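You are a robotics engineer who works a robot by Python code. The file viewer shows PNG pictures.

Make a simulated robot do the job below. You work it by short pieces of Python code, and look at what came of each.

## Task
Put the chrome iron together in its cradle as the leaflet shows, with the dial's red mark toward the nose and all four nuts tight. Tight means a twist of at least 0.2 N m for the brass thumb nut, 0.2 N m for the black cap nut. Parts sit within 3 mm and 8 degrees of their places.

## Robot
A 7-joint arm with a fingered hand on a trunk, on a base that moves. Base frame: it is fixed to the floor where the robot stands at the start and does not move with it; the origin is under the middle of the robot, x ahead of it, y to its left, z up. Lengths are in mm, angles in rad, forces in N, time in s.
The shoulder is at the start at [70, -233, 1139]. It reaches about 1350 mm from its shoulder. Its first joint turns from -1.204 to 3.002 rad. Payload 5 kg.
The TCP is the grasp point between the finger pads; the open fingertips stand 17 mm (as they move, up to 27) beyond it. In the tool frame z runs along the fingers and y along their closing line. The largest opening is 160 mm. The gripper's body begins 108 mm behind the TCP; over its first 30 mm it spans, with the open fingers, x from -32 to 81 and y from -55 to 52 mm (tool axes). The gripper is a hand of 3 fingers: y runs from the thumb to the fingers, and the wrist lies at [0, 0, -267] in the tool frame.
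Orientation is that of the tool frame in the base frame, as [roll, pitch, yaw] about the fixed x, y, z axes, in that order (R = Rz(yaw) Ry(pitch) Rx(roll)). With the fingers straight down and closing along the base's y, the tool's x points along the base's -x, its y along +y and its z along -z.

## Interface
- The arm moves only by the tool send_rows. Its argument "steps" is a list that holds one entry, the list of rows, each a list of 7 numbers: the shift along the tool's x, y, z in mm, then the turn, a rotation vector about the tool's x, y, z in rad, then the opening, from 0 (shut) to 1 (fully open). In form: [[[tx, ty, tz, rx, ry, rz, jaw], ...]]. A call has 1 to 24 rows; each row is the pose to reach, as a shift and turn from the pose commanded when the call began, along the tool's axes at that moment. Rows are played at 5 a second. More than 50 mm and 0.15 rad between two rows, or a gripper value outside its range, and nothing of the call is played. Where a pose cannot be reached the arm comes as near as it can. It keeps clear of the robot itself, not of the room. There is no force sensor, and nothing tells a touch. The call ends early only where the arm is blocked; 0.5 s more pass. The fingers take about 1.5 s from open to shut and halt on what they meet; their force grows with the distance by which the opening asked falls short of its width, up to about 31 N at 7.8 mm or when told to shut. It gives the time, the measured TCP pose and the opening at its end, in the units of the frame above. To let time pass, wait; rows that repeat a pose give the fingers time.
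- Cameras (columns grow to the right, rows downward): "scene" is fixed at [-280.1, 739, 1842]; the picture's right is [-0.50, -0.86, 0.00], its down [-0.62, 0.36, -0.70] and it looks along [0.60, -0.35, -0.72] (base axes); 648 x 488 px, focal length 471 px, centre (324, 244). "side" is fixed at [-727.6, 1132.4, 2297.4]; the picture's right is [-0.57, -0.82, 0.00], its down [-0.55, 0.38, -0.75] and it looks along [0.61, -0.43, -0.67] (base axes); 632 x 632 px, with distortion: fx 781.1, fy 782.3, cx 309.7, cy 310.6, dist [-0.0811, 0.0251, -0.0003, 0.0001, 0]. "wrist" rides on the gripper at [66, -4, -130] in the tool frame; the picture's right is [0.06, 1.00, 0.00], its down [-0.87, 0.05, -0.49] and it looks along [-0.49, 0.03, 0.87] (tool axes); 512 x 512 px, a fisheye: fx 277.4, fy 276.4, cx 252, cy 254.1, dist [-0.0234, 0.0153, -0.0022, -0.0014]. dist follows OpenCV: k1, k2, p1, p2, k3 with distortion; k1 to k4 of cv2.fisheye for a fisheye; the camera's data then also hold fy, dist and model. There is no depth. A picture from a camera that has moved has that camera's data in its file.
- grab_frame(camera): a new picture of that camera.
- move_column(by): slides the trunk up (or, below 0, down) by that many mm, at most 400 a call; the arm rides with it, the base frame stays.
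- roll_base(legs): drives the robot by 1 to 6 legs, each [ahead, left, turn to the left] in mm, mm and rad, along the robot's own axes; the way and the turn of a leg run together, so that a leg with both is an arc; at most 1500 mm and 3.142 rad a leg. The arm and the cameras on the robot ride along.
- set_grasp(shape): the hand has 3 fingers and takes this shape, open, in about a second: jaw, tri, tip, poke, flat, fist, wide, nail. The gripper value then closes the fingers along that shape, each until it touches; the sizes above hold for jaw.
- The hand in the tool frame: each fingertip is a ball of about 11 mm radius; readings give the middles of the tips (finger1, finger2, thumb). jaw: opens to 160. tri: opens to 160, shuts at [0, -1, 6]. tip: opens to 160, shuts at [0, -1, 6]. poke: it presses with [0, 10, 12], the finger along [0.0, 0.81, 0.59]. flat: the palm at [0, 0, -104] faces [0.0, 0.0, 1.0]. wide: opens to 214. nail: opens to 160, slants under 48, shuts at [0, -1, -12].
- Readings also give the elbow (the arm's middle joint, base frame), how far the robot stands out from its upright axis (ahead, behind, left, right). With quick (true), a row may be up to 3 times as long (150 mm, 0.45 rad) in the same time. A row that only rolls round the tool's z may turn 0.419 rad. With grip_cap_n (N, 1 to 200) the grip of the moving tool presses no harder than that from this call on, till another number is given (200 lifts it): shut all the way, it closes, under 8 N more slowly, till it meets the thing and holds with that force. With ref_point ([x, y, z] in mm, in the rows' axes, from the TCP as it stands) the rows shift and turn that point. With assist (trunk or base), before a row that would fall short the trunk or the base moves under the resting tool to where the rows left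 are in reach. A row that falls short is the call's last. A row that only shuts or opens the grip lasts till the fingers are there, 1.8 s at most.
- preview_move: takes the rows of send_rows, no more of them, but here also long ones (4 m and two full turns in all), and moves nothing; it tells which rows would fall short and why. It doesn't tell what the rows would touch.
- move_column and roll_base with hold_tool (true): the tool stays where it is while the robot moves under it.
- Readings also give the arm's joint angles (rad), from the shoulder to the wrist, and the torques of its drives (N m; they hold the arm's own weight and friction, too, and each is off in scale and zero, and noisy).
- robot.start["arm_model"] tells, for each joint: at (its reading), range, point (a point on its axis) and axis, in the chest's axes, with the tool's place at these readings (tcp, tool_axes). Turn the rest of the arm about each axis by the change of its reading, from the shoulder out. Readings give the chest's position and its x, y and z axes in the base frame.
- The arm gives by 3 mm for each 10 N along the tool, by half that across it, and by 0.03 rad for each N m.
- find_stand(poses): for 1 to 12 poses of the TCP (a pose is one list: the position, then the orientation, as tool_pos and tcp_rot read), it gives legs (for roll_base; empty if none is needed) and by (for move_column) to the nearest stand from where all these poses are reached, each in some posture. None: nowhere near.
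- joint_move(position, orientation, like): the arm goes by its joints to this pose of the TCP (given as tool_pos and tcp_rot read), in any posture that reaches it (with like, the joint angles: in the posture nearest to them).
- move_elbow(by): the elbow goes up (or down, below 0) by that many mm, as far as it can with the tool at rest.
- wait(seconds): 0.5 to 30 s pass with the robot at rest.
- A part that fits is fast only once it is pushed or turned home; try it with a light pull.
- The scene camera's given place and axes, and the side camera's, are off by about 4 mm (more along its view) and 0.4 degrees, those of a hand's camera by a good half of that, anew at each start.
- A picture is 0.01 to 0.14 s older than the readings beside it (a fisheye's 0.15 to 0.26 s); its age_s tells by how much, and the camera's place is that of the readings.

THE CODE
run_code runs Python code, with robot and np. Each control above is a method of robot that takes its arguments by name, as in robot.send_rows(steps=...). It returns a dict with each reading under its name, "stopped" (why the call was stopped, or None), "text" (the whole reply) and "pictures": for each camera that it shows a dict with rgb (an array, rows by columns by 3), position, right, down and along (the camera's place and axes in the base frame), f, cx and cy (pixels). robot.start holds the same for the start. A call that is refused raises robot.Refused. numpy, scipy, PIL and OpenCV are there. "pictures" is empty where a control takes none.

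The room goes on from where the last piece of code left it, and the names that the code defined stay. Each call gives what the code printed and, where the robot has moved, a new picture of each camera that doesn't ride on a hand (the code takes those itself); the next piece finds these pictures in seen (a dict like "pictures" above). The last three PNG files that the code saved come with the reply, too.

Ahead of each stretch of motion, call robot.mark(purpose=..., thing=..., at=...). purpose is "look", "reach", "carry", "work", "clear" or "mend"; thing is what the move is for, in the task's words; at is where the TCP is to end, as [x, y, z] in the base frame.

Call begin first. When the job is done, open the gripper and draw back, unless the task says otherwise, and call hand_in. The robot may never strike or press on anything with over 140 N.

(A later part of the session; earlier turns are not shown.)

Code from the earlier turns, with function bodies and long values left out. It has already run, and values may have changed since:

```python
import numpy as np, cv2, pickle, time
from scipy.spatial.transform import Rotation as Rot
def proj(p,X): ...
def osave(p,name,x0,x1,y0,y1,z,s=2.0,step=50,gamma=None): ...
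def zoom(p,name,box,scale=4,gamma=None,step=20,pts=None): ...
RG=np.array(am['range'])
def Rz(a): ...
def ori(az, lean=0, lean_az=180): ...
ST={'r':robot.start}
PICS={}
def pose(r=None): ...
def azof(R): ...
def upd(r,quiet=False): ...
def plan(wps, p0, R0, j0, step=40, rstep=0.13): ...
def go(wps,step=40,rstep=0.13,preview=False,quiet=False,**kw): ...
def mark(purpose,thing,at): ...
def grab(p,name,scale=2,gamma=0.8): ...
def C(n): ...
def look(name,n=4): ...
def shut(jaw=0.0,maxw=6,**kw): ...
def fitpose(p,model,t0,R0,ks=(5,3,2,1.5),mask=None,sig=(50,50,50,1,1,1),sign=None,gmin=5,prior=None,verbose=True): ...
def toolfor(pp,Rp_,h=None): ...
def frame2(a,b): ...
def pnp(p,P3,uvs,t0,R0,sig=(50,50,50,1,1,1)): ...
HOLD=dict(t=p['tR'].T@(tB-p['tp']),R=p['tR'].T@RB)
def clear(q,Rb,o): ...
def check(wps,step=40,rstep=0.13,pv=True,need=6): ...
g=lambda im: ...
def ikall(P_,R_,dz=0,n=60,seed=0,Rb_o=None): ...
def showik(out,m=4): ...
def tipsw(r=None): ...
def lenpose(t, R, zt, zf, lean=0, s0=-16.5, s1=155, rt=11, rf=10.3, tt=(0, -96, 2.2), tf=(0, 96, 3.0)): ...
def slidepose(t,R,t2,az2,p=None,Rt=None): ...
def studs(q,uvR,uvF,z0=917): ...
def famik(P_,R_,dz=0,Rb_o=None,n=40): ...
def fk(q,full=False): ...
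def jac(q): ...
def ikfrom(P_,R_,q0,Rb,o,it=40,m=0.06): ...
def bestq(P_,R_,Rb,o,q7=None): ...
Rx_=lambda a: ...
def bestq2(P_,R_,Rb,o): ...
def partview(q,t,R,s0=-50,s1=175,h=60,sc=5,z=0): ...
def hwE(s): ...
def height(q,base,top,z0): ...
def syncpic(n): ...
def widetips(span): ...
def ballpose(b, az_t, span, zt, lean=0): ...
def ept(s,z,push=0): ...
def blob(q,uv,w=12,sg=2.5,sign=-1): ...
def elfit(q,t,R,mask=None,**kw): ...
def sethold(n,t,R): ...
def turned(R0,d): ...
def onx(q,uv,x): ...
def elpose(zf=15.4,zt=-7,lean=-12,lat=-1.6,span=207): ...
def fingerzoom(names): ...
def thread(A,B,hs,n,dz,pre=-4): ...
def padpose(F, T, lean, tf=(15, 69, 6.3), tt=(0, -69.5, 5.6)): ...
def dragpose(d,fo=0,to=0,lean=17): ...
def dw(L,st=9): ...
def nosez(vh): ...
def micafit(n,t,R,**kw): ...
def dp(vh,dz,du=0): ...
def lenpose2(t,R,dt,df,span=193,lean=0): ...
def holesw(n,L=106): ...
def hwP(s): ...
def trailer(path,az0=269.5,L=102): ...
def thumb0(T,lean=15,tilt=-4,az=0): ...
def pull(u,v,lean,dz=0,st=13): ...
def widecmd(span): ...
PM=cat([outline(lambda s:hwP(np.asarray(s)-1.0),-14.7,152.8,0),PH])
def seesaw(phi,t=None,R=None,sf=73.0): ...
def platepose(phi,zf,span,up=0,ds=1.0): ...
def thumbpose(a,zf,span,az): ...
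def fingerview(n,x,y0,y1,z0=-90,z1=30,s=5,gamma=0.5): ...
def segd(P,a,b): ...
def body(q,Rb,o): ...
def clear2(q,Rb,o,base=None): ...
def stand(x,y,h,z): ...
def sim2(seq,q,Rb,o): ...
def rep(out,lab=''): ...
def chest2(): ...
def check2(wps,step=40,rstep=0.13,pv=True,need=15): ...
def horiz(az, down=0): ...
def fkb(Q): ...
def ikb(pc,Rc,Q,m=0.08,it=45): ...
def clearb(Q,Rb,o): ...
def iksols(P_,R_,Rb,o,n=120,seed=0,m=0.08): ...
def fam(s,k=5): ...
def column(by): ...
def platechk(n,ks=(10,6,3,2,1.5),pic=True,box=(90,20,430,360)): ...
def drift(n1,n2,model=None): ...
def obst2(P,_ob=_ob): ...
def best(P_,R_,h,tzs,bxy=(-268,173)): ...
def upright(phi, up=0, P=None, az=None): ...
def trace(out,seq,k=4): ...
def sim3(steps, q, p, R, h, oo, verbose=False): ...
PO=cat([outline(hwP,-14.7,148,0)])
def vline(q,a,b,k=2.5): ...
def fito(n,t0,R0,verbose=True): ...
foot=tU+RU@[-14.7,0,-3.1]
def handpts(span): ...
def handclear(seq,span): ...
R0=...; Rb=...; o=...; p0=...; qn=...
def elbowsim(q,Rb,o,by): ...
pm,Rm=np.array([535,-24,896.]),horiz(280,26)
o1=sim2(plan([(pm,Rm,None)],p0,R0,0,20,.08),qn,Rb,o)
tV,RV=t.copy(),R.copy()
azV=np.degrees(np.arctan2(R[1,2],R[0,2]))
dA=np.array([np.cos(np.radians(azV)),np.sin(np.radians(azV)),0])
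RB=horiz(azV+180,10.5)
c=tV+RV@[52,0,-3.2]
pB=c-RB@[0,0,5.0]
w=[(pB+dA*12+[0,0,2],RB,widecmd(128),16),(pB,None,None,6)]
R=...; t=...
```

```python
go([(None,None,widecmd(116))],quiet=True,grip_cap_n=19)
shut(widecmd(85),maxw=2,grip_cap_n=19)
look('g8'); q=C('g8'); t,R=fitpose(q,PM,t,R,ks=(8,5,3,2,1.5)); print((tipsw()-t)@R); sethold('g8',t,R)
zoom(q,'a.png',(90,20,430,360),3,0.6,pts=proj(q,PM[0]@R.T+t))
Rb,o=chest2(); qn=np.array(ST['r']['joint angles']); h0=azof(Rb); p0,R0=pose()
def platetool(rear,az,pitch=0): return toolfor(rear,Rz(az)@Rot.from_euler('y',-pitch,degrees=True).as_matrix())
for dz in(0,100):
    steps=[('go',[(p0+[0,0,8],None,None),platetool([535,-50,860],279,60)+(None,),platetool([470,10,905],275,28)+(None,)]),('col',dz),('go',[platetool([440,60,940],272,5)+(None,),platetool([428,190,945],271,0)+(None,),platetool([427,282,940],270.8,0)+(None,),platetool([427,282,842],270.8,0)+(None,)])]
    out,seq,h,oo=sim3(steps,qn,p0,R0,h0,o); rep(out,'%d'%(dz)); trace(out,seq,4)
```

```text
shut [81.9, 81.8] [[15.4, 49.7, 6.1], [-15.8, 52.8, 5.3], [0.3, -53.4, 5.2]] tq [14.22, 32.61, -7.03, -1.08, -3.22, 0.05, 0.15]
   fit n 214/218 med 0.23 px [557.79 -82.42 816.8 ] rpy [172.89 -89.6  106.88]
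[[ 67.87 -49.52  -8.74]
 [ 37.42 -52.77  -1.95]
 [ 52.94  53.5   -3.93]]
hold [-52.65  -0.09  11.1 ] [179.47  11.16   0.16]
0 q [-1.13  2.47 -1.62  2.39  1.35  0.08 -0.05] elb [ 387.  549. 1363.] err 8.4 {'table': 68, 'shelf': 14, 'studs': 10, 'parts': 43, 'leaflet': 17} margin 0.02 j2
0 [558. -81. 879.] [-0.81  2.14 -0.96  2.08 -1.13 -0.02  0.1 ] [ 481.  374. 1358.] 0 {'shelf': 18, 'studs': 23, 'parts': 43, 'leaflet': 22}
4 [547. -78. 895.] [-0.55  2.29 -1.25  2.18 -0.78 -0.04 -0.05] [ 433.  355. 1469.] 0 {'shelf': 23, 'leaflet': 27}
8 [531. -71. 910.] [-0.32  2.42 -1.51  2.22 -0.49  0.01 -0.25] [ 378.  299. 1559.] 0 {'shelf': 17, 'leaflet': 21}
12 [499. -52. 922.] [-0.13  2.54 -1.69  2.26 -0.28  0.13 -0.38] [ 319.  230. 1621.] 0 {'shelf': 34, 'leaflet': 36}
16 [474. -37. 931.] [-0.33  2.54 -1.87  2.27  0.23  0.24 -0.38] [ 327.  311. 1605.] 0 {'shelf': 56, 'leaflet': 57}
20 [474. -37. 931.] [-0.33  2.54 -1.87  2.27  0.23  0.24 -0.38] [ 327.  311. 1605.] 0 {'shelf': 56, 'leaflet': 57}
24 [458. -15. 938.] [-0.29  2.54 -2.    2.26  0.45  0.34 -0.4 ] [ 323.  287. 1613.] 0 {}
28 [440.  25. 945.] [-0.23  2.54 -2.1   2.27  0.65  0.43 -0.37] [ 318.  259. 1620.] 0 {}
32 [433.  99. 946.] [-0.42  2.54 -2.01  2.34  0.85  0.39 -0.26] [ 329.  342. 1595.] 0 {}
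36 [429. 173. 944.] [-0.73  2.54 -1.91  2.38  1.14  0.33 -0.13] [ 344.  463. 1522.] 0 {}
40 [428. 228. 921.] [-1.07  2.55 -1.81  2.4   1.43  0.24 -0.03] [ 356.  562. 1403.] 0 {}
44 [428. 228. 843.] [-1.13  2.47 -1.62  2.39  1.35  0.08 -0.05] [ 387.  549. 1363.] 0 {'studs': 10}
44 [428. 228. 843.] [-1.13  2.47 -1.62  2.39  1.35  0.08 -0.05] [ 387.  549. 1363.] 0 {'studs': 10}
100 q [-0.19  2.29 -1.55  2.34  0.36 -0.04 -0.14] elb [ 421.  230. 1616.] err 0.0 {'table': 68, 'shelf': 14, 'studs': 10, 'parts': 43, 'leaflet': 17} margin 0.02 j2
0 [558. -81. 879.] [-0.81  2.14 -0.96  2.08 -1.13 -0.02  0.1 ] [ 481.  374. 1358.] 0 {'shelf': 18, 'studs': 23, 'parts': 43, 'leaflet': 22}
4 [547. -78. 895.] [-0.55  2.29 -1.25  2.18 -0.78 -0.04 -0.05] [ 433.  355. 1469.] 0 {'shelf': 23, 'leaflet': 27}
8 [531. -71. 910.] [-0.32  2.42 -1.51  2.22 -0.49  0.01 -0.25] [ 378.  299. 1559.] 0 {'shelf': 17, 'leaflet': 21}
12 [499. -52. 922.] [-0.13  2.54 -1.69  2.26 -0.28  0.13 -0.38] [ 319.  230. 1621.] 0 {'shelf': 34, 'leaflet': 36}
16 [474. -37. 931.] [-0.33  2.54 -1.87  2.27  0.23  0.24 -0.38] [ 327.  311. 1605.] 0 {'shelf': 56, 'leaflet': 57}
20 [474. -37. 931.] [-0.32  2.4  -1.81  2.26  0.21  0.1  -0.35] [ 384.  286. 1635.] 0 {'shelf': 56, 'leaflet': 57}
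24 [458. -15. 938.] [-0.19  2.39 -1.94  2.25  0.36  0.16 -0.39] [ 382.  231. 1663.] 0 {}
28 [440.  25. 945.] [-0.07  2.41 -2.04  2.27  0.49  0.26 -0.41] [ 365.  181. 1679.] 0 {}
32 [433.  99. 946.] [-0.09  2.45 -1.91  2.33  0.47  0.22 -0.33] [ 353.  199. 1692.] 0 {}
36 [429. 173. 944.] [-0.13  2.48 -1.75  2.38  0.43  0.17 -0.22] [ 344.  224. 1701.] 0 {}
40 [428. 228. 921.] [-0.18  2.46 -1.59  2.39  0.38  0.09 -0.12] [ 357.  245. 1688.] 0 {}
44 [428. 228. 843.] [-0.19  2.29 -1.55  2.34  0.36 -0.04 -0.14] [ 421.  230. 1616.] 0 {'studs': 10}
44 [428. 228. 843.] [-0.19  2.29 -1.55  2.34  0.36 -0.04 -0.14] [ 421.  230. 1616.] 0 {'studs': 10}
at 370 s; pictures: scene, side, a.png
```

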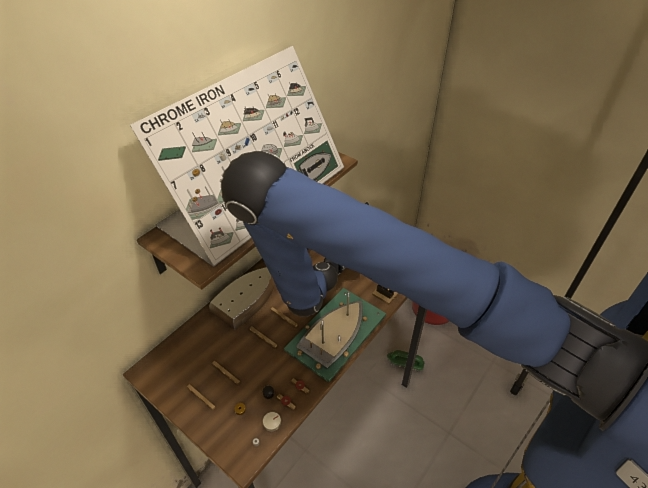

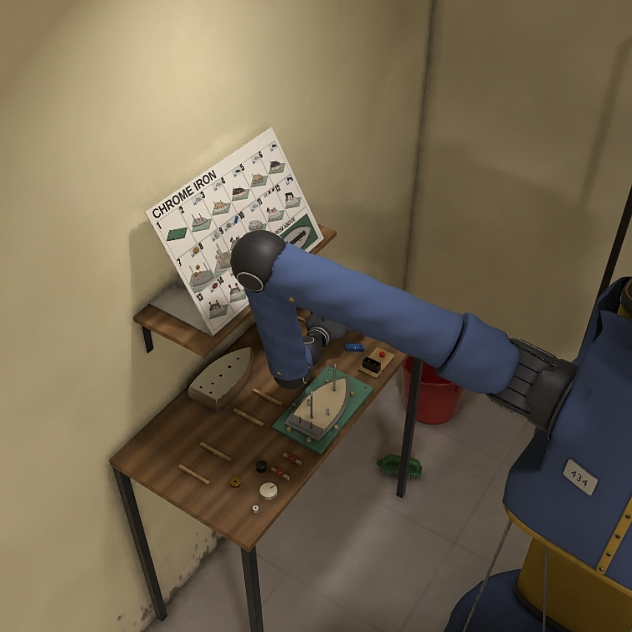

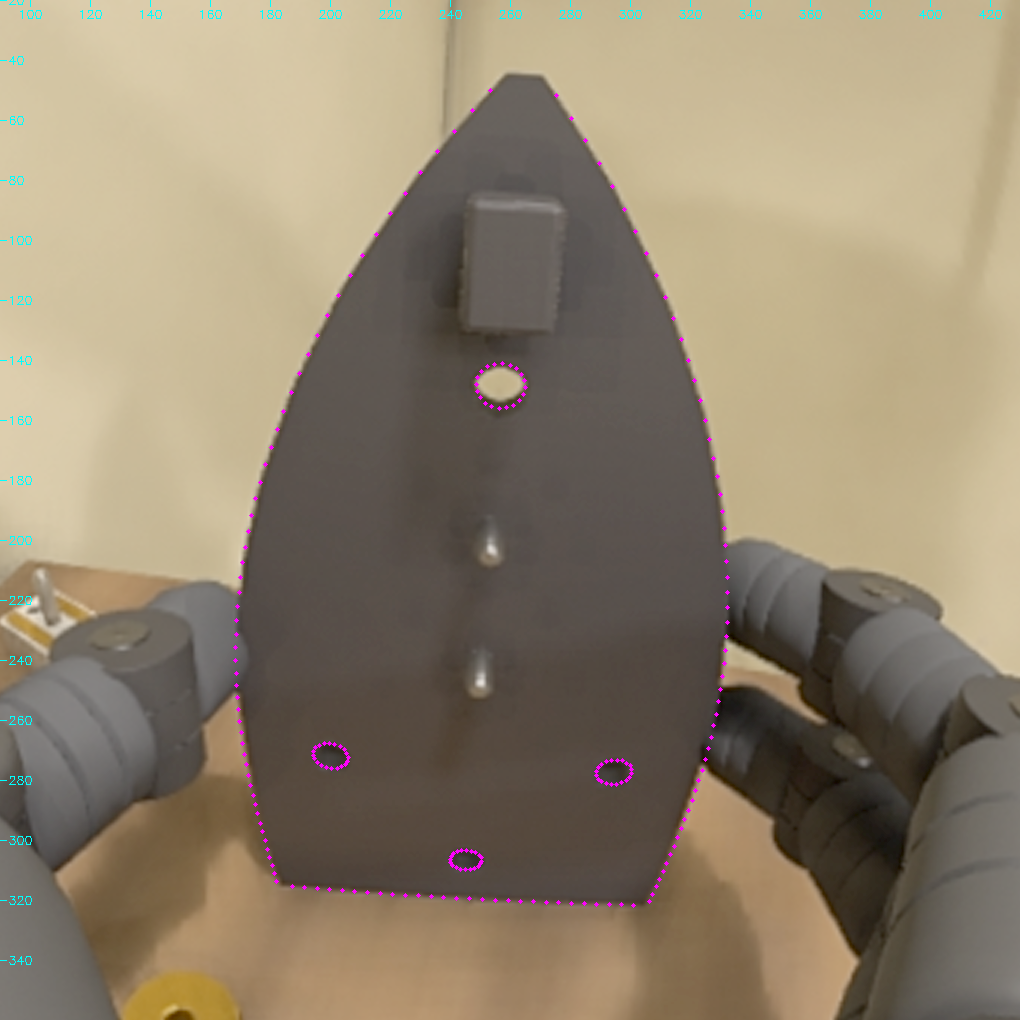

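```python
mark('carry','pressure plate',[428,229,845])
syncpic('g8'); p0=ST['cp'].copy()
w=[(p0+[0,0,4],None,None,2),platetool([540,-72,826],280,76)+(None,),platetool([500,-55,836],277,48)+(None,),platetool([482,-25,848],273,12)+(None,),platetool([480,-15,850],271,0)+(None,)]
if check2(w,25,0.11,need=8):
    go(w,25,0.11); look('g9'); platechk('g9',ks=(4,2,1.5))
    Rb,o=chest2(); qn=np.array(ST['r']['joint angles']); h0=azof(Rb); p0,R0=pose()
    for dz in(110,140):
        steps=[('go',[platetool([470,120,955],271,0)+(None,),platetool([440,282,940],271,0)+(None,),platetool([427,282,940],270.8,0)+(None,),platetool([427,282,842],270.8,0)+(None,)])]
        out,seq,h,oo=sim3(steps,qn,p0+[0,0,dz],R0,h0,o+[0,0,dz]); rep(out,'%d'%(dz))
```

```text
sim q [ 0.35  2.52 -2.21  2.07  0.23  0.46 -0.55] elb [ 301.    6. 1581.] err 0.0 {'table': 62, 'shelf': 17, 'studs': 21, 'parts': 38, 'leaflet': 23} margin 0.05 j2
18 rows: every row is in reach
t 374.3 p [481.56 -71.16 850.2 ] az 271.42 z [0.013, 0.191, -0.981] open 62.4 stop None
   q [0.234, 2.447, -2.243, 2.073, 0.412, 0.435, -0.497] elb [ 333.   55. 1578.] chest z 1182.4 tq [-16.26, 38.72, -3.15, -8.23, 0.46, 0.13, 0.18]
   meas-cmd [ 0.56 -2.36 -0.51] [-0.14 -0.43  0.07]
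   fit n 37/218 med 0.39 px [-52.13   1.85  14.13] rpy [-175.17   10.98   -0.45]
  tips in plate [[67.4, -41.0, -0.8], [38.1, -38.8, 4.0], [53.4, 43.9, -5.1]] [[15.2, 42.1, 5.5], [-14.6, 40.6, 6.2], [0.2, -42.7, 5.3]] clock 374.8
  world [478.62 -17.34 846.14] [  5.91   0.01 -88.33]
110 q [-0.01  2.27 -1.56  2.28  0.18  0.1  -0.1 ] elb [ 418.  165. 1624.] err 0.0 {'shelf': 28, 'studs': 13, 'parts': 82, 'leaflet': 36} margin 0.09 j2
140 q [ 0.03  2.21 -1.57  2.26  0.15  0.06 -0.11] elb [ 437.  151. 1625.] err 0.0 {'shelf': 21, 'studs': 13, 'parts': 82, 'leaflet': 36} margin 0.13 j2
at 375 s; pictures: scene, side, a.png
```

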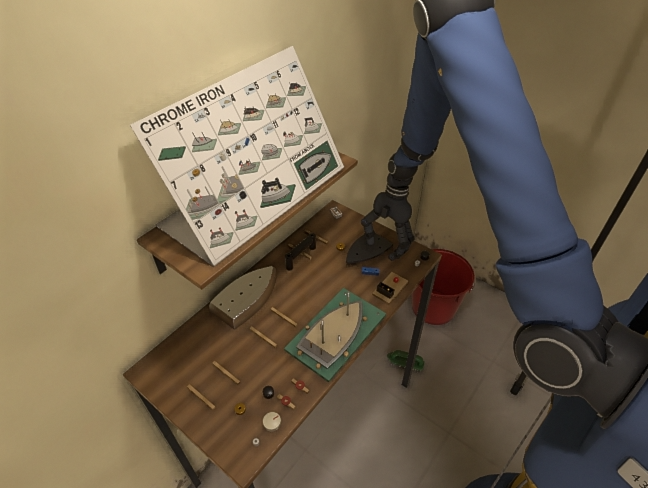

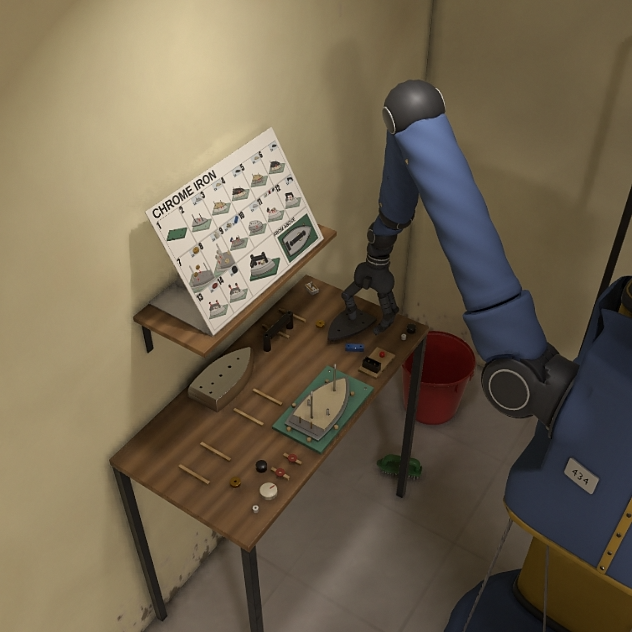

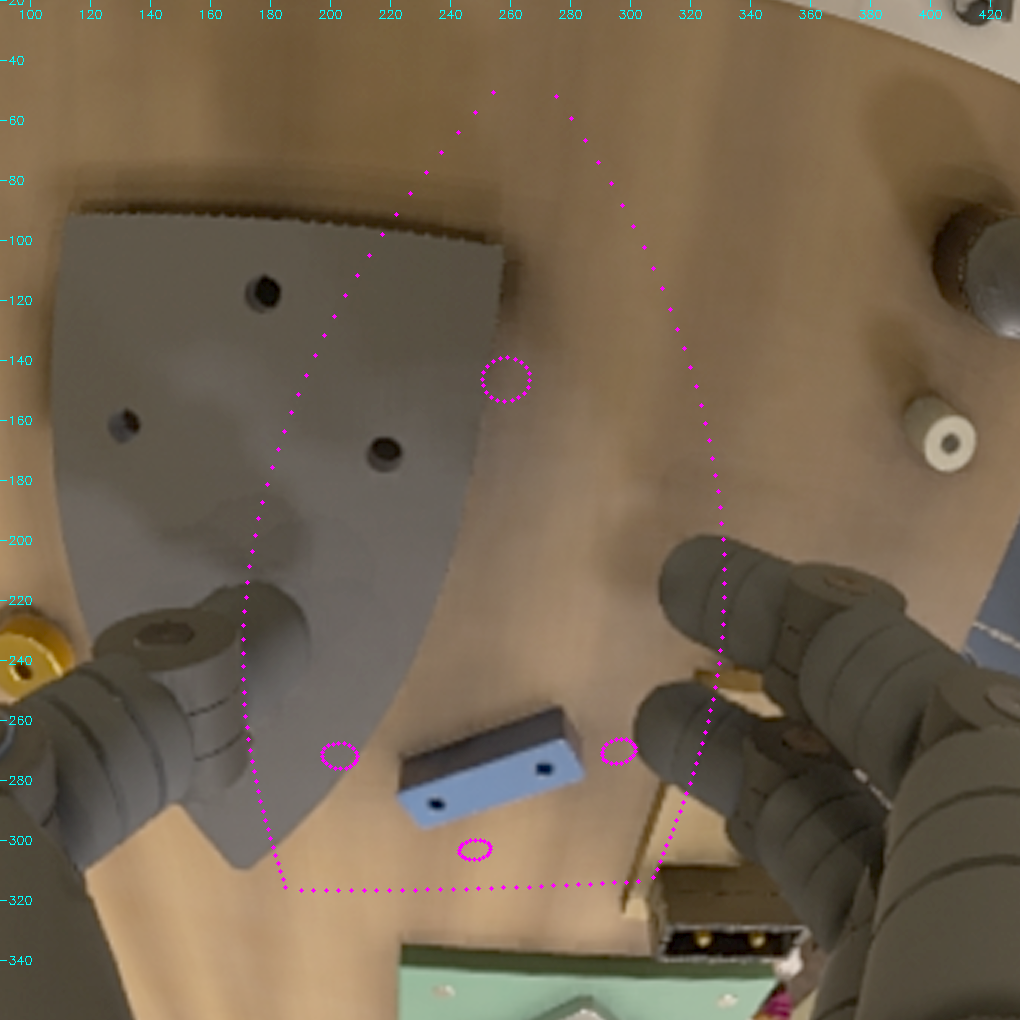

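```python
q=C('g9')
t,R=pnp(q,[[0,0,0],[30,28,0],[30,-28,0],[152.8,0,0]],[(177.7,117.5),(218,171),(131,161.5),(171,309)],np.array([520.,-120,808]),Rz(95)@Rot.from_euler('y',-7.4,degrees=True).as_matrix(),sig=(50,50,1,.01,.01,1))
print(t,Rot.from_matrix(R).as_euler('xyz',degrees=True))
t,R=fitpose(q,PM,t,R,ks=(3,2,1.5)); tF,RF=t.copy(),R.copy()
grab(q,'a.png',2,0.7)
osave(q,'b.png',350,700,-200,120,809,3,50,0.7)
c=t+R@[57,0,-3]; print(c)
Rb,o=chest2(); qn=np.array(ST['r']['joint angles']); h0=azof(Rb); p0,R0=pose(); azF=azof(R)
for dz in(0,60,110):
  for via in(180,0):
    pg=np.r_[c[:2],817.5]
    steps=[('col',dz),('go',[([490,-85,862],ori(via),None),(pg+[-8,-5,40],ori(azF),None),(pg,None,None)])]
    out,seq,h,oo=sim3(steps,qn,p0,R0,h0,o); rep(out,'%d %d'%(dz,via))
```

```text
[ 528.77 -126.66  807.7 ] [-0.02 -6.98 84.96]
   fit n 197/218 med 0.17 px [ 528.55 -126.77  808.6 ] rpy [ 0.54 -7.41 84.81]
[533.68 -70.09 812.98]
0 180 q [ 0.45  2.48 -2.02  2.02 -0.17  0.35  2.71] elb [ 314.  -28. 1552.] err 0.0 {'shelf': 0, 'leaflet': 31} margin 0.02 j2
0 0 q [-1.13  2.04 -1.76  1.86  1.31  0.14 -2.98] elb [ 505.  348. 1282.] err 60.4 {'shelf': -24, 'leaflet': -18} margin 0.02 j1
60 180 q [ 0.61  2.42 -2.06  1.99 -0.27  0.27  2.67] elb [ 330.  -76. 1559.] err 0.0 {'shelf': -1, 'leaflet': 30} margin 0.08 j2
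60 0 q [-1.13  2.   -1.63  1.84  1.19  0.1  -2.98] elb [ 510.  334. 1331.] err 63.3 {'shelf': -25, 'parts': 89, 'leaflet': -19} margin 0.02 j1
110 180 q [ 0.71  2.37 -2.12  1.96 -0.29  0.21  2.65] elb [ 348.  -96. 1566.] err 0.0 {'shelf': -3, 'leaflet': 30} margin 0.13 j2
110 0 q [-1.13  1.97 -1.53  1.82  1.09  0.07 -2.98] elb [ 515.  319. 1369.] err 61.0 {'shelf': -27, 'parts': 89, 'leaflet': -18} margin 0.02 j1
at 375 s; pictures: a.png, b.png
```

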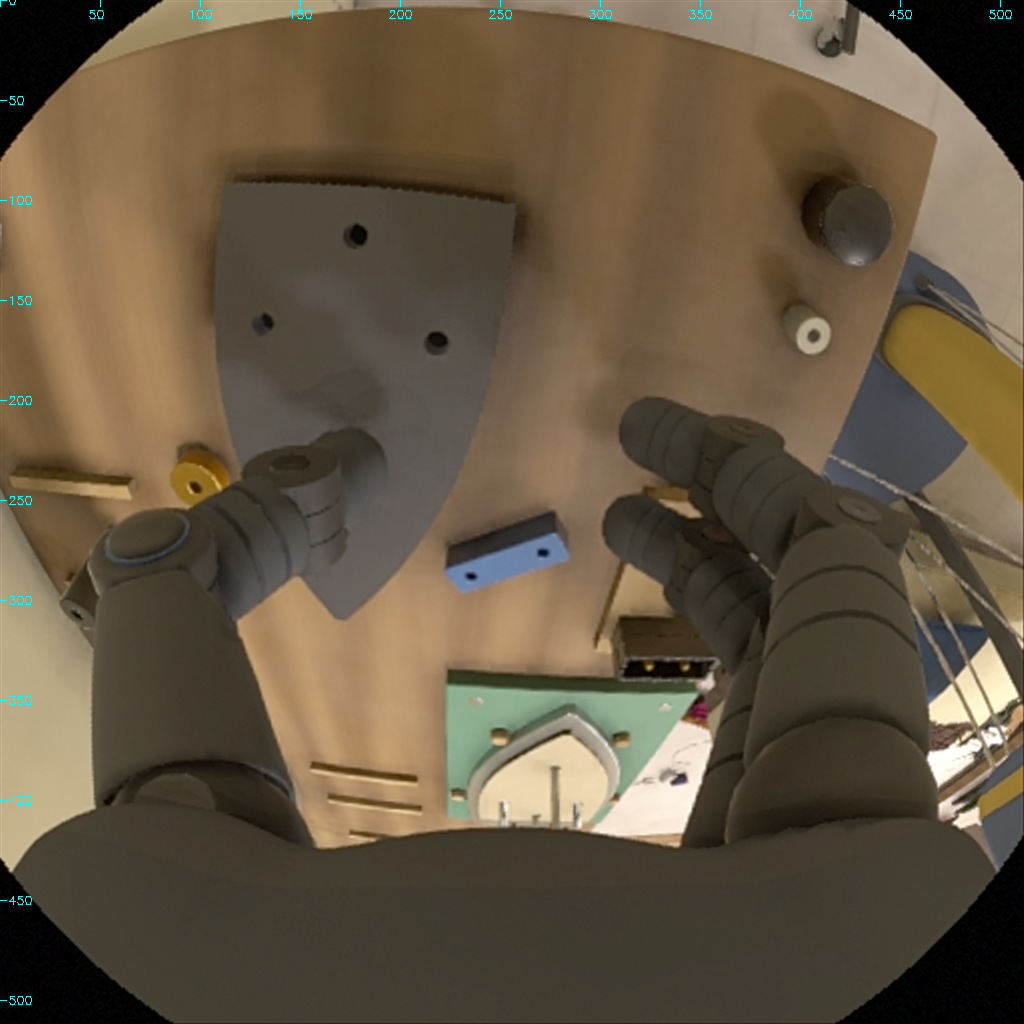

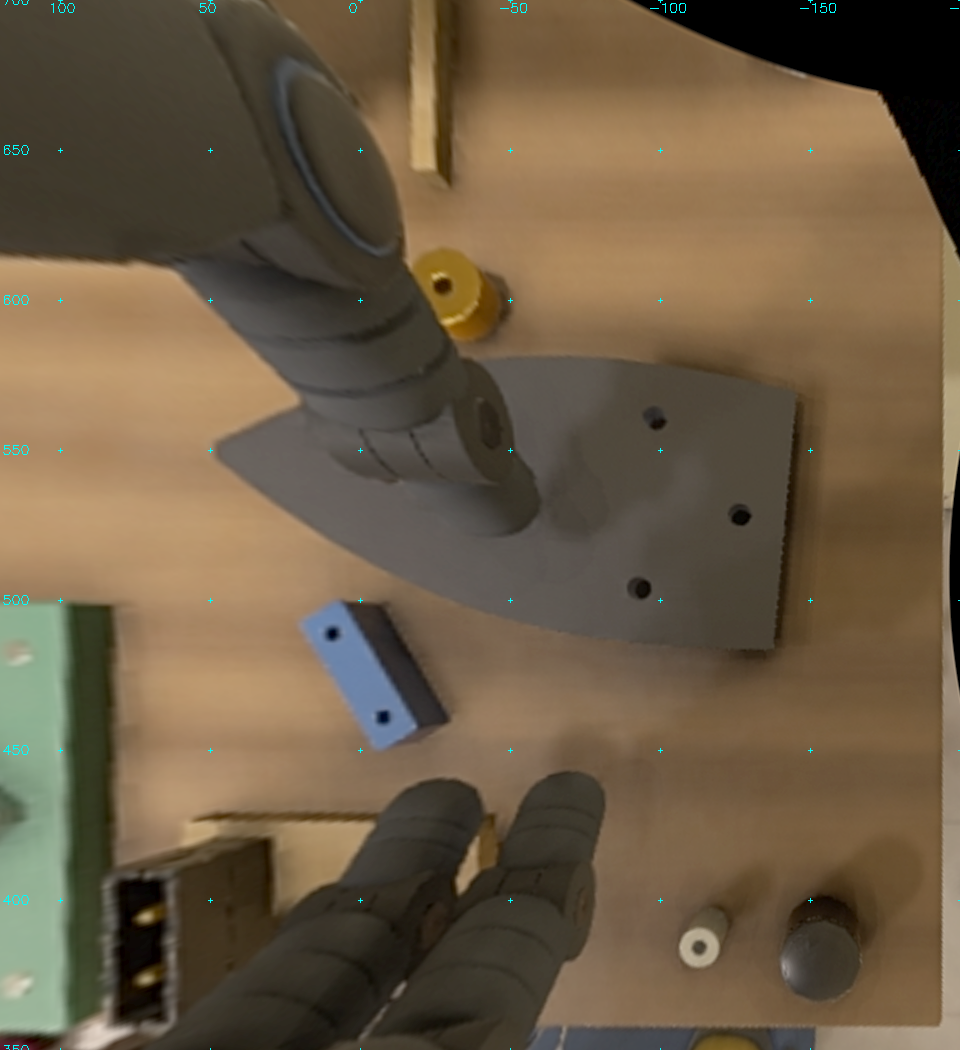

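```python
lam=3.5; Rg=ori(azF,lam,azF+180); cg=tF+RF@[57.5,0,-3]; pg=np.r_[cg[:2],799.6+18.4+0.5]-np.r_[Rg[:2,2],0]*5.5
H0=dict(t=Rg.T@(tF-[0,0,0.8]-pg),R=Rg.T@RF)
AZA=277.5; PP=np.array([552,-78,800.5])
def pt(phi,up=0,P=None,az=None,h=None): return toolfor(*upright(phi,up,P,az),h=h or HOLD)
wpick=[([492,-88,860],ori(178),widecmd(110)),(pg+[-6,-10,36],Rg,widecmd(126)),(pg,None,None)]
wB=[(pg+[0,0,8],None,None),(pg+[-15,-15,42],None,None),([500,-88,862],ori(180),None),([485,-70,862],ori(272),None),pt(35,32,P=PP+[-55,55,0],az=275,h=H0)+(None,),pt(60,20,P=PP+[-35,22,0],h=H0)+(None,),pt(78,12,P=PP+[-10,5,0],h=H0)+(None,),pt(90,8,h=H0)+(None,),pt(90,0,h=H0)+(None,)]
out,seq,h,oo=sim3([('go',wpick)],qn,p0,R0,h0,o); rep(out,'pick'); trace(out,seq,8)
out,seq,h,oo=sim3([('go',wB)],out[-1][0],pg,Rg,h0,o); rep(out,'B'); trace(out,seq,5); qB=out[-1][0]; pB,RB=seq[-1][:2]; print(pB,RB[:,2])
```

```text
pick q [ 0.47  2.49 -2.05  2.   -0.11  0.39  2.7 ] elb [ 308.  -38. 1551.] err 0.0 {'shelf': 13, 'leaflet': 47} margin 0.02 j2
0 [482. -72. 851.] [ 0.24  2.44 -2.24  2.08  0.39  0.43 -0.42] [ 333.   49. 1576.] 0 {}
8 [486. -78. 854.] [ 0.26  2.49 -2.18  2.1   0.26  0.37  0.17] [ 315.   42. 1588.] 0 {}
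16 [490. -85. 858.] [ 0.27  2.51 -2.12  2.1   0.12  0.36  0.79] [ 306.   40. 1594.] 0 {'shelf': 48}
24 [499. -86. 859.] [ 0.32  2.52 -2.07  2.07 -0.01  0.4   1.39] [ 298.   19. 1592.] 0 {'shelf': 31}
32 [512. -83. 857.] [ 0.4   2.54 -2.05  2.04 -0.1   0.43  1.99] [ 286.  -17. 1583.] 0 {'shelf': 24}
40 [526. -80. 855.] [ 0.44  2.54 -2.04  2.02 -0.11  0.44  2.61] [ 284.  -30. 1576.] 0 {'shelf': 20}
43 [534. -70. 818.] [ 0.47  2.49 -2.05  2.   -0.11  0.39  2.7 ] [ 308.  -38. 1551.] 0 {'shelf': 13, 'leaflet': 47}
B q [-1.13  2.2  -0.78  2.02 -1.07  0.16  0.17] elb [ 467.  450. 1291.] err 0.0 {'table': 47, 'shelf': 13, 'studs': 15, 'parts': 8, 'leaflet': 27} margin 0.02 j1
0 [534. -70. 826.] [ 0.47  2.5  -2.05  2.01 -0.11  0.4   2.7 ] [ 304.  -36. 1556.] 0 {'shelf': 13, 'leaflet': 46}
5 [517. -85. 861.] [ 0.37  2.53 -2.07  2.03 -0.02  0.44  2.54] [ 291.   -4. 1585.] 0 {'shelf': 29}
10 [512. -86. 861.] [ 0.31  2.51 -2.09  2.04  0.05  0.44  2.17] [ 305.   23. 1588.] 0 {'shelf': 27}
15 [508. -87. 861.] [ 0.25  2.48 -2.1   2.05  0.11  0.43  1.8 ] [ 318.   50. 1588.] 0 {'shelf': 27}
20 [504. -87. 862.] [ 0.18  2.46 -2.11  2.06  0.17  0.4   1.43] [ 330.   75. 1587.] 0 {'shelf': 28}
25 [499. -87. 862.] [ 0.13  2.44 -2.11  2.08  0.24  0.38  1.05] [ 341.   98. 1585.] 0 {'shelf': 31}
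30 [496. -83. 862.] [ 0.07  2.43 -2.12  2.09  0.3   0.37  0.69] [ 350.  119. 1581.] 0 {'shelf': 31}
35 [492. -79. 862.] [ 0.02  2.41 -2.12  2.1   0.35  0.36  0.32] [ 360.  138. 1577.] 0 {'shelf': 32}
40 [489. -74. 862.] [-0.03  2.39 -2.12  2.11  0.41  0.35 -0.05] [ 368.  157. 1571.] 0 {'shelf': 33, 'leaflet': 59}
45 [485. -70. 862.] [-0.08  2.38 -2.11  2.12  0.46  0.33 -0.41] [ 376.  175. 1565.] 0 {'shelf': 34, 'leaflet': 59}
50 [497. -76. 874.] [-0.38  2.4  -1.81  2.2   0.16  0.15 -0.31] [ 385.  300. 1548.] 0 {'shelf': 23, 'leaflet': 27}
55 [512. -83. 883.] [-0.64  2.39 -1.49  2.22 -0.17  0.04 -0.14] [ 400.  399. 1490.] 0 {'shelf': 26, 'leaflet': 27}
60 [532. -84. 886.] [-0.94  2.35 -1.15  2.17 -0.53  0.05  0.08] [ 422.  470. 1390.] 0 {'shelf': 38, 'leaflet': 41}
65 [551. -72. 881.] [-1.13  2.22 -0.8   2.03 -1.05  0.16  0.16] [ 462.  457. 1295.] 0 {'table': 55, 'shelf': 30, 'studs': 15, 'parts': 16, 'leaflet': 33}
66 [551. -72. 873.] [-1.13  2.2  -0.78  2.02 -1.07  0.16  0.17] [ 467.  450. 1291.] 0 {'table': 47, 'shelf': 28, 'studs': 15, 'parts': 8, 'leaflet': 31}
[551.23 -71.7  873.17] [ 0.12 -0.99 -0.07]
at 375 s; pictures: none, as the robot has not moved
```

```python
syncpic('g9'); mark('mend','pressure plate',pg)
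w=[([492,-88,856],ori(178),widecmd(110)),(pg+[-4,-6,30],Rg,widecmd(126)),(pg+[0,0,14],None,None)]
if check2(w,30,0.3,need=8):
    go(w,30,0.145,grip_cap_n=200); look('h0'); q=C('h0'); t,R=fitpose(q,PM,tF,RF,ks=(8,5,3,2,1.5)); print((tipsw()-t)@R)
    zoom(q,'a.png',(90,20,430,360),3,0.6,pts=proj(q,PM[0]@R.T+t))
```

```text
sim q [ 0.46  2.52 -2.03  2.01 -0.12  0.41  2.69] elb [ 298.  -37. 1559.] err 0.0 {'shelf': 13, 'leaflet': 46} margin 0.02 j2
13 rows: every row is in reach
t 380.7 p [533.38 -70.02 832.9 ] az 84.80 z [0.001, 0.061, -0.998] open 102.2 stop None
   q [0.33, 2.463, -2.077, 2.011, 0.065, 0.41, 2.758] elb [ 325.   21. 1569.] chest z 1182.1 tq [-16.56, 39.45, 0.71, -9.2, 0.13, -0.09, 0.12]
   meas-cmd [-0.32 -0.09  0.4 ] [0.02 0.26 0.01]
   fit n 208/218 med 0.25 px [ 530.37 -123.88  809.92] rpy [ 0.47 -8.27 84.91]
[[ 72.34 -60.92   8.75]
 [ 42.44 -61.17  11.14]
 [ 56.5   64.31   9.91]]
at 381 s; pictures: scene, side, a.png
```

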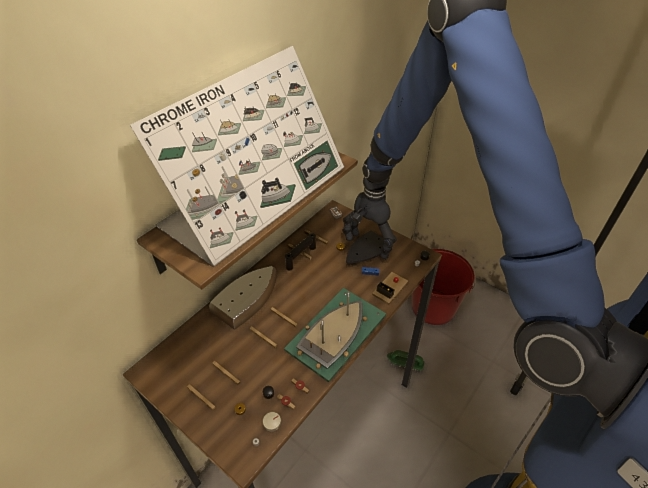

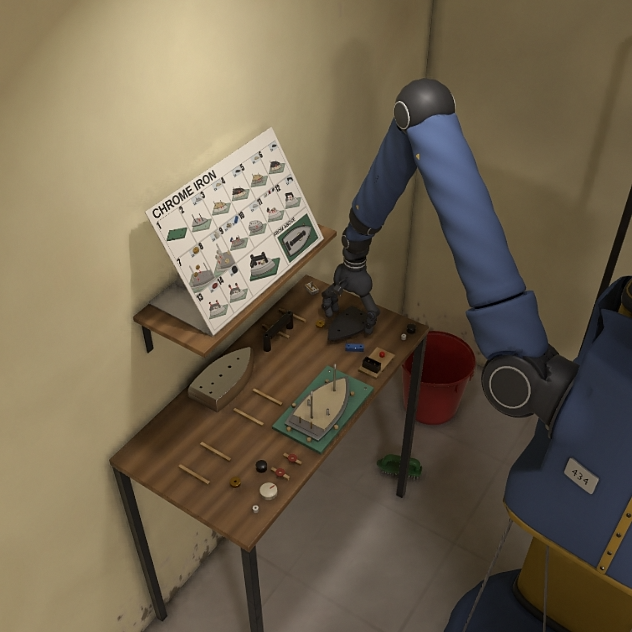

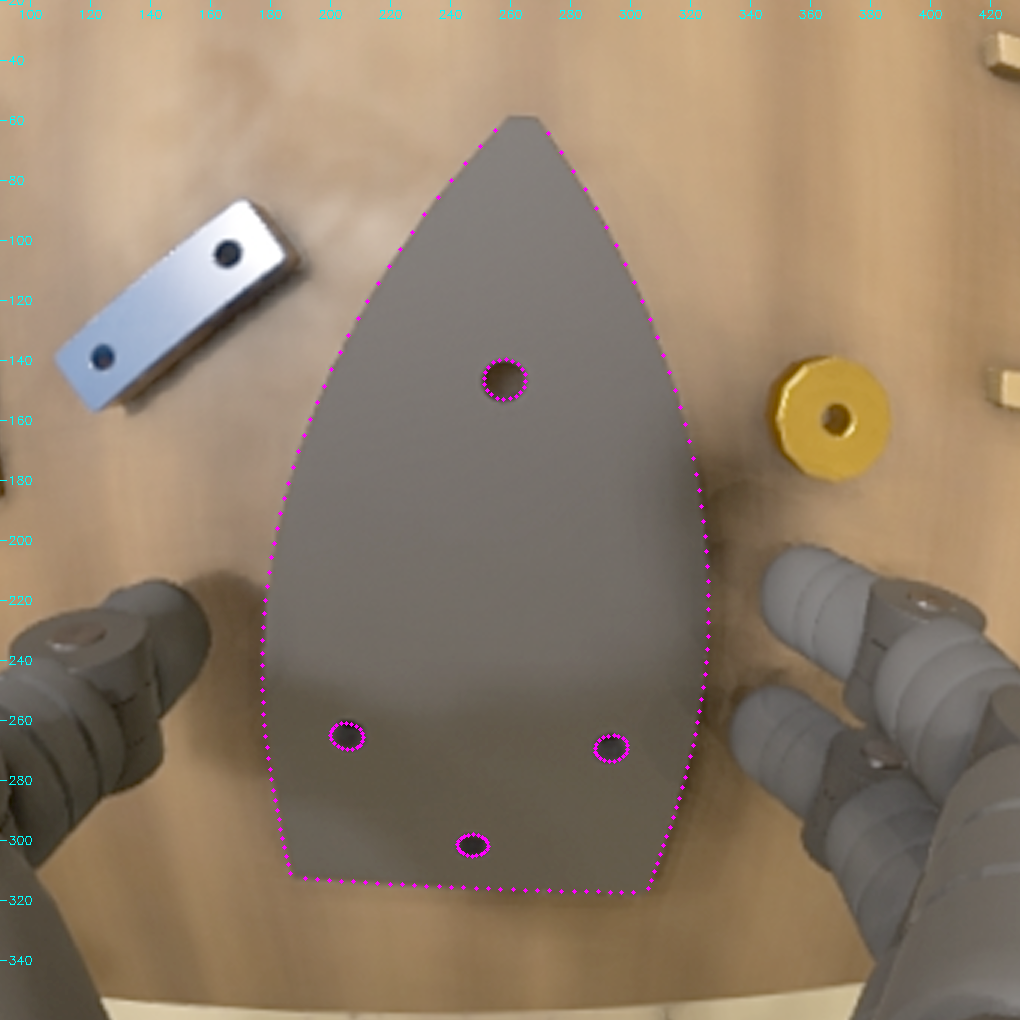

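```python
p1=ST['cp']+ST['cR'][:,1]*1.4+R[:,0]*[1,1,0]*1.0+[0,0,-13.0]
go([(p1+[0,0,4],None,widecmd(121),5),(p1,None,None,2)],quiet=True)
shut(widecmd(85),maxw=2,grip_cap_n=20)
look('h1'); q=C('h1'); t,R=fitpose(q,PM,t,R,ks=(8,5,3,2,1.5)); print((tipsw()-t)@R); sethold('h1',t,R)
if abs(((tipsw()-t)@R)[:,2]+3).max()<3:
    go([(p1+[0,0,3],None,None,1.0),(p1+[0,0,9],None,None,2)]); look('h2'); platechk('h2',ks=(6,4,2,1.5))
```

```text
shut [81.1, 81.1] [[14.7, 48.7, 6.2], [-15.0, 53.4, 5.8], [-0.5, -53.6, 4.9]] tq [-16.54, 39.47, -1.19, -7.99, -0.47, 0.19, 0.14]
   fit n 198/218 med 0.24 px [ 529.02 -124.4   808.9 ] rpy [ 0.42 -8.06 84.82]
[[ 72.02 -48.69  -4.33]
 [ 42.45 -53.39  -1.52]
 [ 56.93  53.61  -2.28]]
hold [-57.43  -0.01   7.47] [-179.74    4.63    0.03]
t 386.2 p [534.07 -67.39 827.9 ] az 84.85 z [-0.002, 0.063, -0.998] open 81.0 stop None
   q [0.33, 2.452, -2.077, 2.007, 0.07, 0.405, 2.761] elb [ 326.   24. 1568.] chest z 1182.6 tq [-16.18, 43.84, 0.5, -10.39, 0.28, -0.02, 0.17]
   meas-cmd [-1.1   1.67 -0.6 ] [0.15 0.42 0.07]
   fit n 198/218 med 0.26 px [-57.62  -0.07   7.95] rpy [-179.68    4.79   -0.05]
  tips in plate [[72.2, -48.8, -4.0], [42.6, -53.5, -1.1], [57.2, 53.5, -2.0]] [[14.7, 48.7, 6.2], [-15.0, 53.4, 5.8], [-0.5, -53.6, 4.9]] clock 386.7
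  world [ 528.79 -124.25  815.93] [ 0.76 -8.39 84.86]
at 387 s; pictures: scene, side, a.png
```

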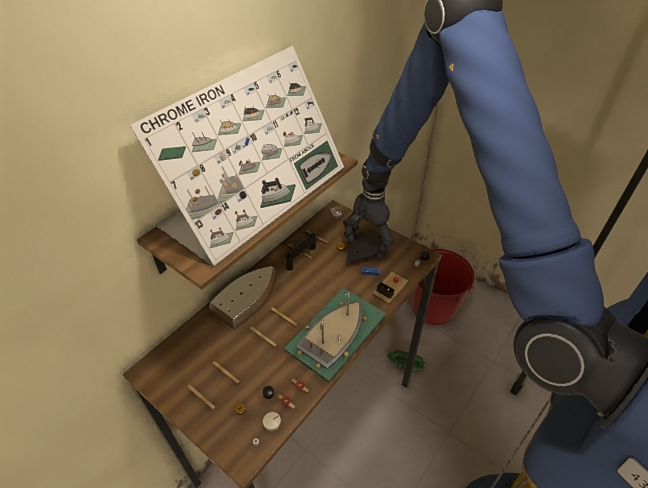

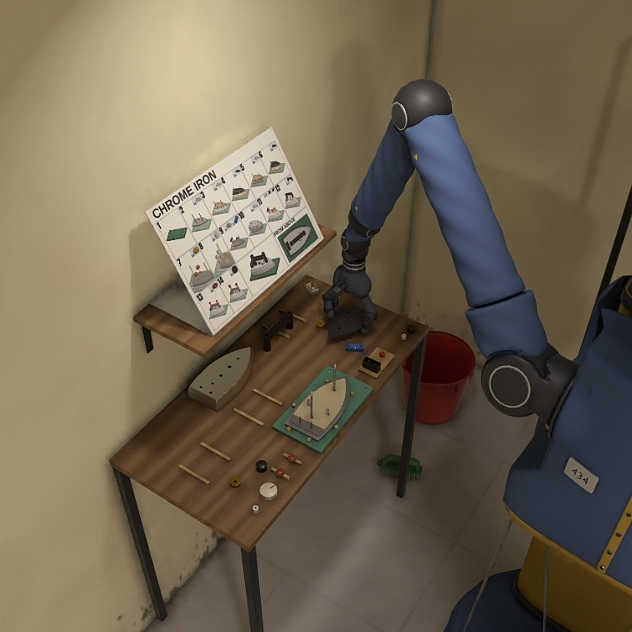

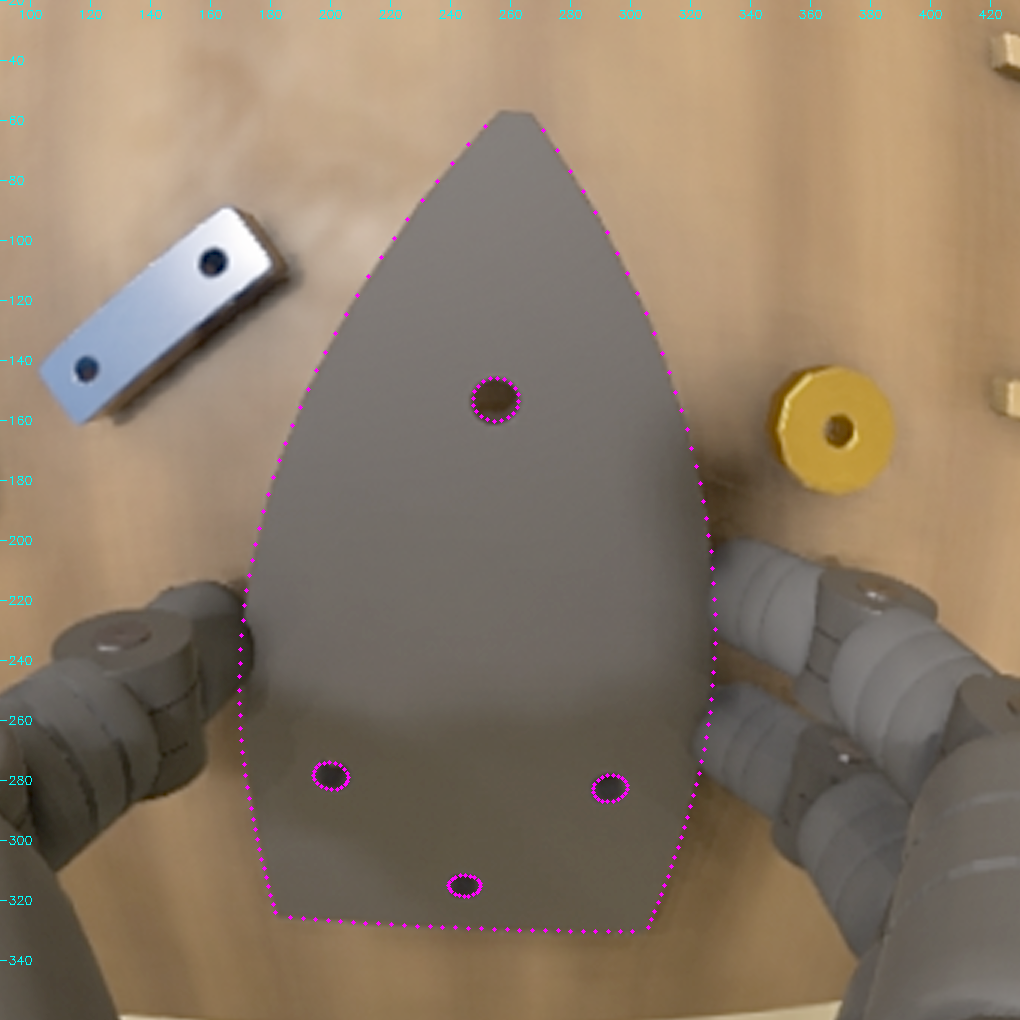

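```python
syncpic('h2'); pg=ST['cp'].copy(); PP=np.array([552,-76,801.5])
w=[(pg+[-12,-14,30],None,None,15),([502,-88,862],ori(178),None),([485,-70,862],ori(272),None),pt(35,32,P=PP+[-55,55,0],az=275)+(None,),pt(60,20,P=PP+[-35,22,0])+(None,),pt(78,12,P=PP+[-10,5,0])+(None,),pt(90,8)+(None,)]
if check2(w,25,0.2,need=8):
    go(w[:3],25,0.145,quiet=True,grip_cap_n=21); go(w[3:],22,0.1); look('h3'); platechk('h3',ks=(6,4,2,1.5)); t1,R1=fito('h3',HOLD['t'],HOLD['R'])
    Rw=PICS['h3']['tR']@R1; tw=PICS['h3']['tp']+PICS['h3']['tR']@t1; print(np.array([[-14.7,44,-3],[-14.7,-44,-3]])@Rw.T+tw)
    Rb,o=chest2(); print({k:int(v) for k,v in clear2(np.array(ST['r']['joint angles']),Rb,o)[0].items()})
q=C('g5'); t5,R5=fitpose(q,PM,tV,RV,ks=(4,2,1.5))
zoom(q,'b.png',(90,35,220,190),6,0.6,pts=np.r_[proj(q,PO[0]@R5.T+t5),proj(q,(PO[0]+[0,0,-6.2])@R5.T+t5)])
```

```text
sim q [-1.13  2.24 -0.83  2.04 -1.01  0.16  0.17] elb [ 457.  468. 1297.] err 0.0 {'table': 58, 'shelf': 14, 'studs': 13, 'parts': 22, 'leaflet': 27} margin 0.03 j1
31 rows: every row is in reach
t 397.5 p [551.52 -69.98 883.4 ] az 276.18 z [0.117, -0.99, -0.082] open 80.7 stop None
   q [-0.942, 2.147, -0.846, 2.032, -1.19, 0.106, 0.134] elb [ 474.  403. 1331.] chest z 1182.1 tq [13.52, 30.54, -10.79, 0.7, -6.03, 0.4, 0.18]
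   meas-cmd [ 0.43 -0.13  1.12] [-0.1  -0.01 -0.45]
   fit n 206/218 med 0.37 px [-58.68  -0.25   8.11] rpy [-179.86    4.31    0.04]
  tips in plate [[73.4, -48.9, -3.5], [43.8, -53.6, -0.9], [58.2, 53.4, -1.3]] [[14.7, 48.7, 6.2], [-15.0, 53.4, 5.8], [-0.5, -53.6, 4.9]] clock 398.0
  world [552.18 -72.98 824.45] [ 13.39 -89.62 -96.53]
h3 163 b 0.10 med 0.37 [-58.35  -0.26   7.54] [-179.69    4.59    0.05] world pitch 89.90 z 824.83
[[596.18 -70.01 810.2 ]
 [508.84 -80.78 810.05]]
{'table': 60, 'leg': 245, 'bucket': 803, 'brush': 834, 'rack': 753, 'wall': 172, 'shelf': 18, 'studs': 20, 'parts': 24, 'leaflet': 19, 'floor': 859, 'self': 375}
   fit n 204/218 med 0.15 px [555.5  -82.59 816.23] rpy [163.7  -89.65 116.04]
at 398 s; pictures: scene, side, a.png, b.png
```

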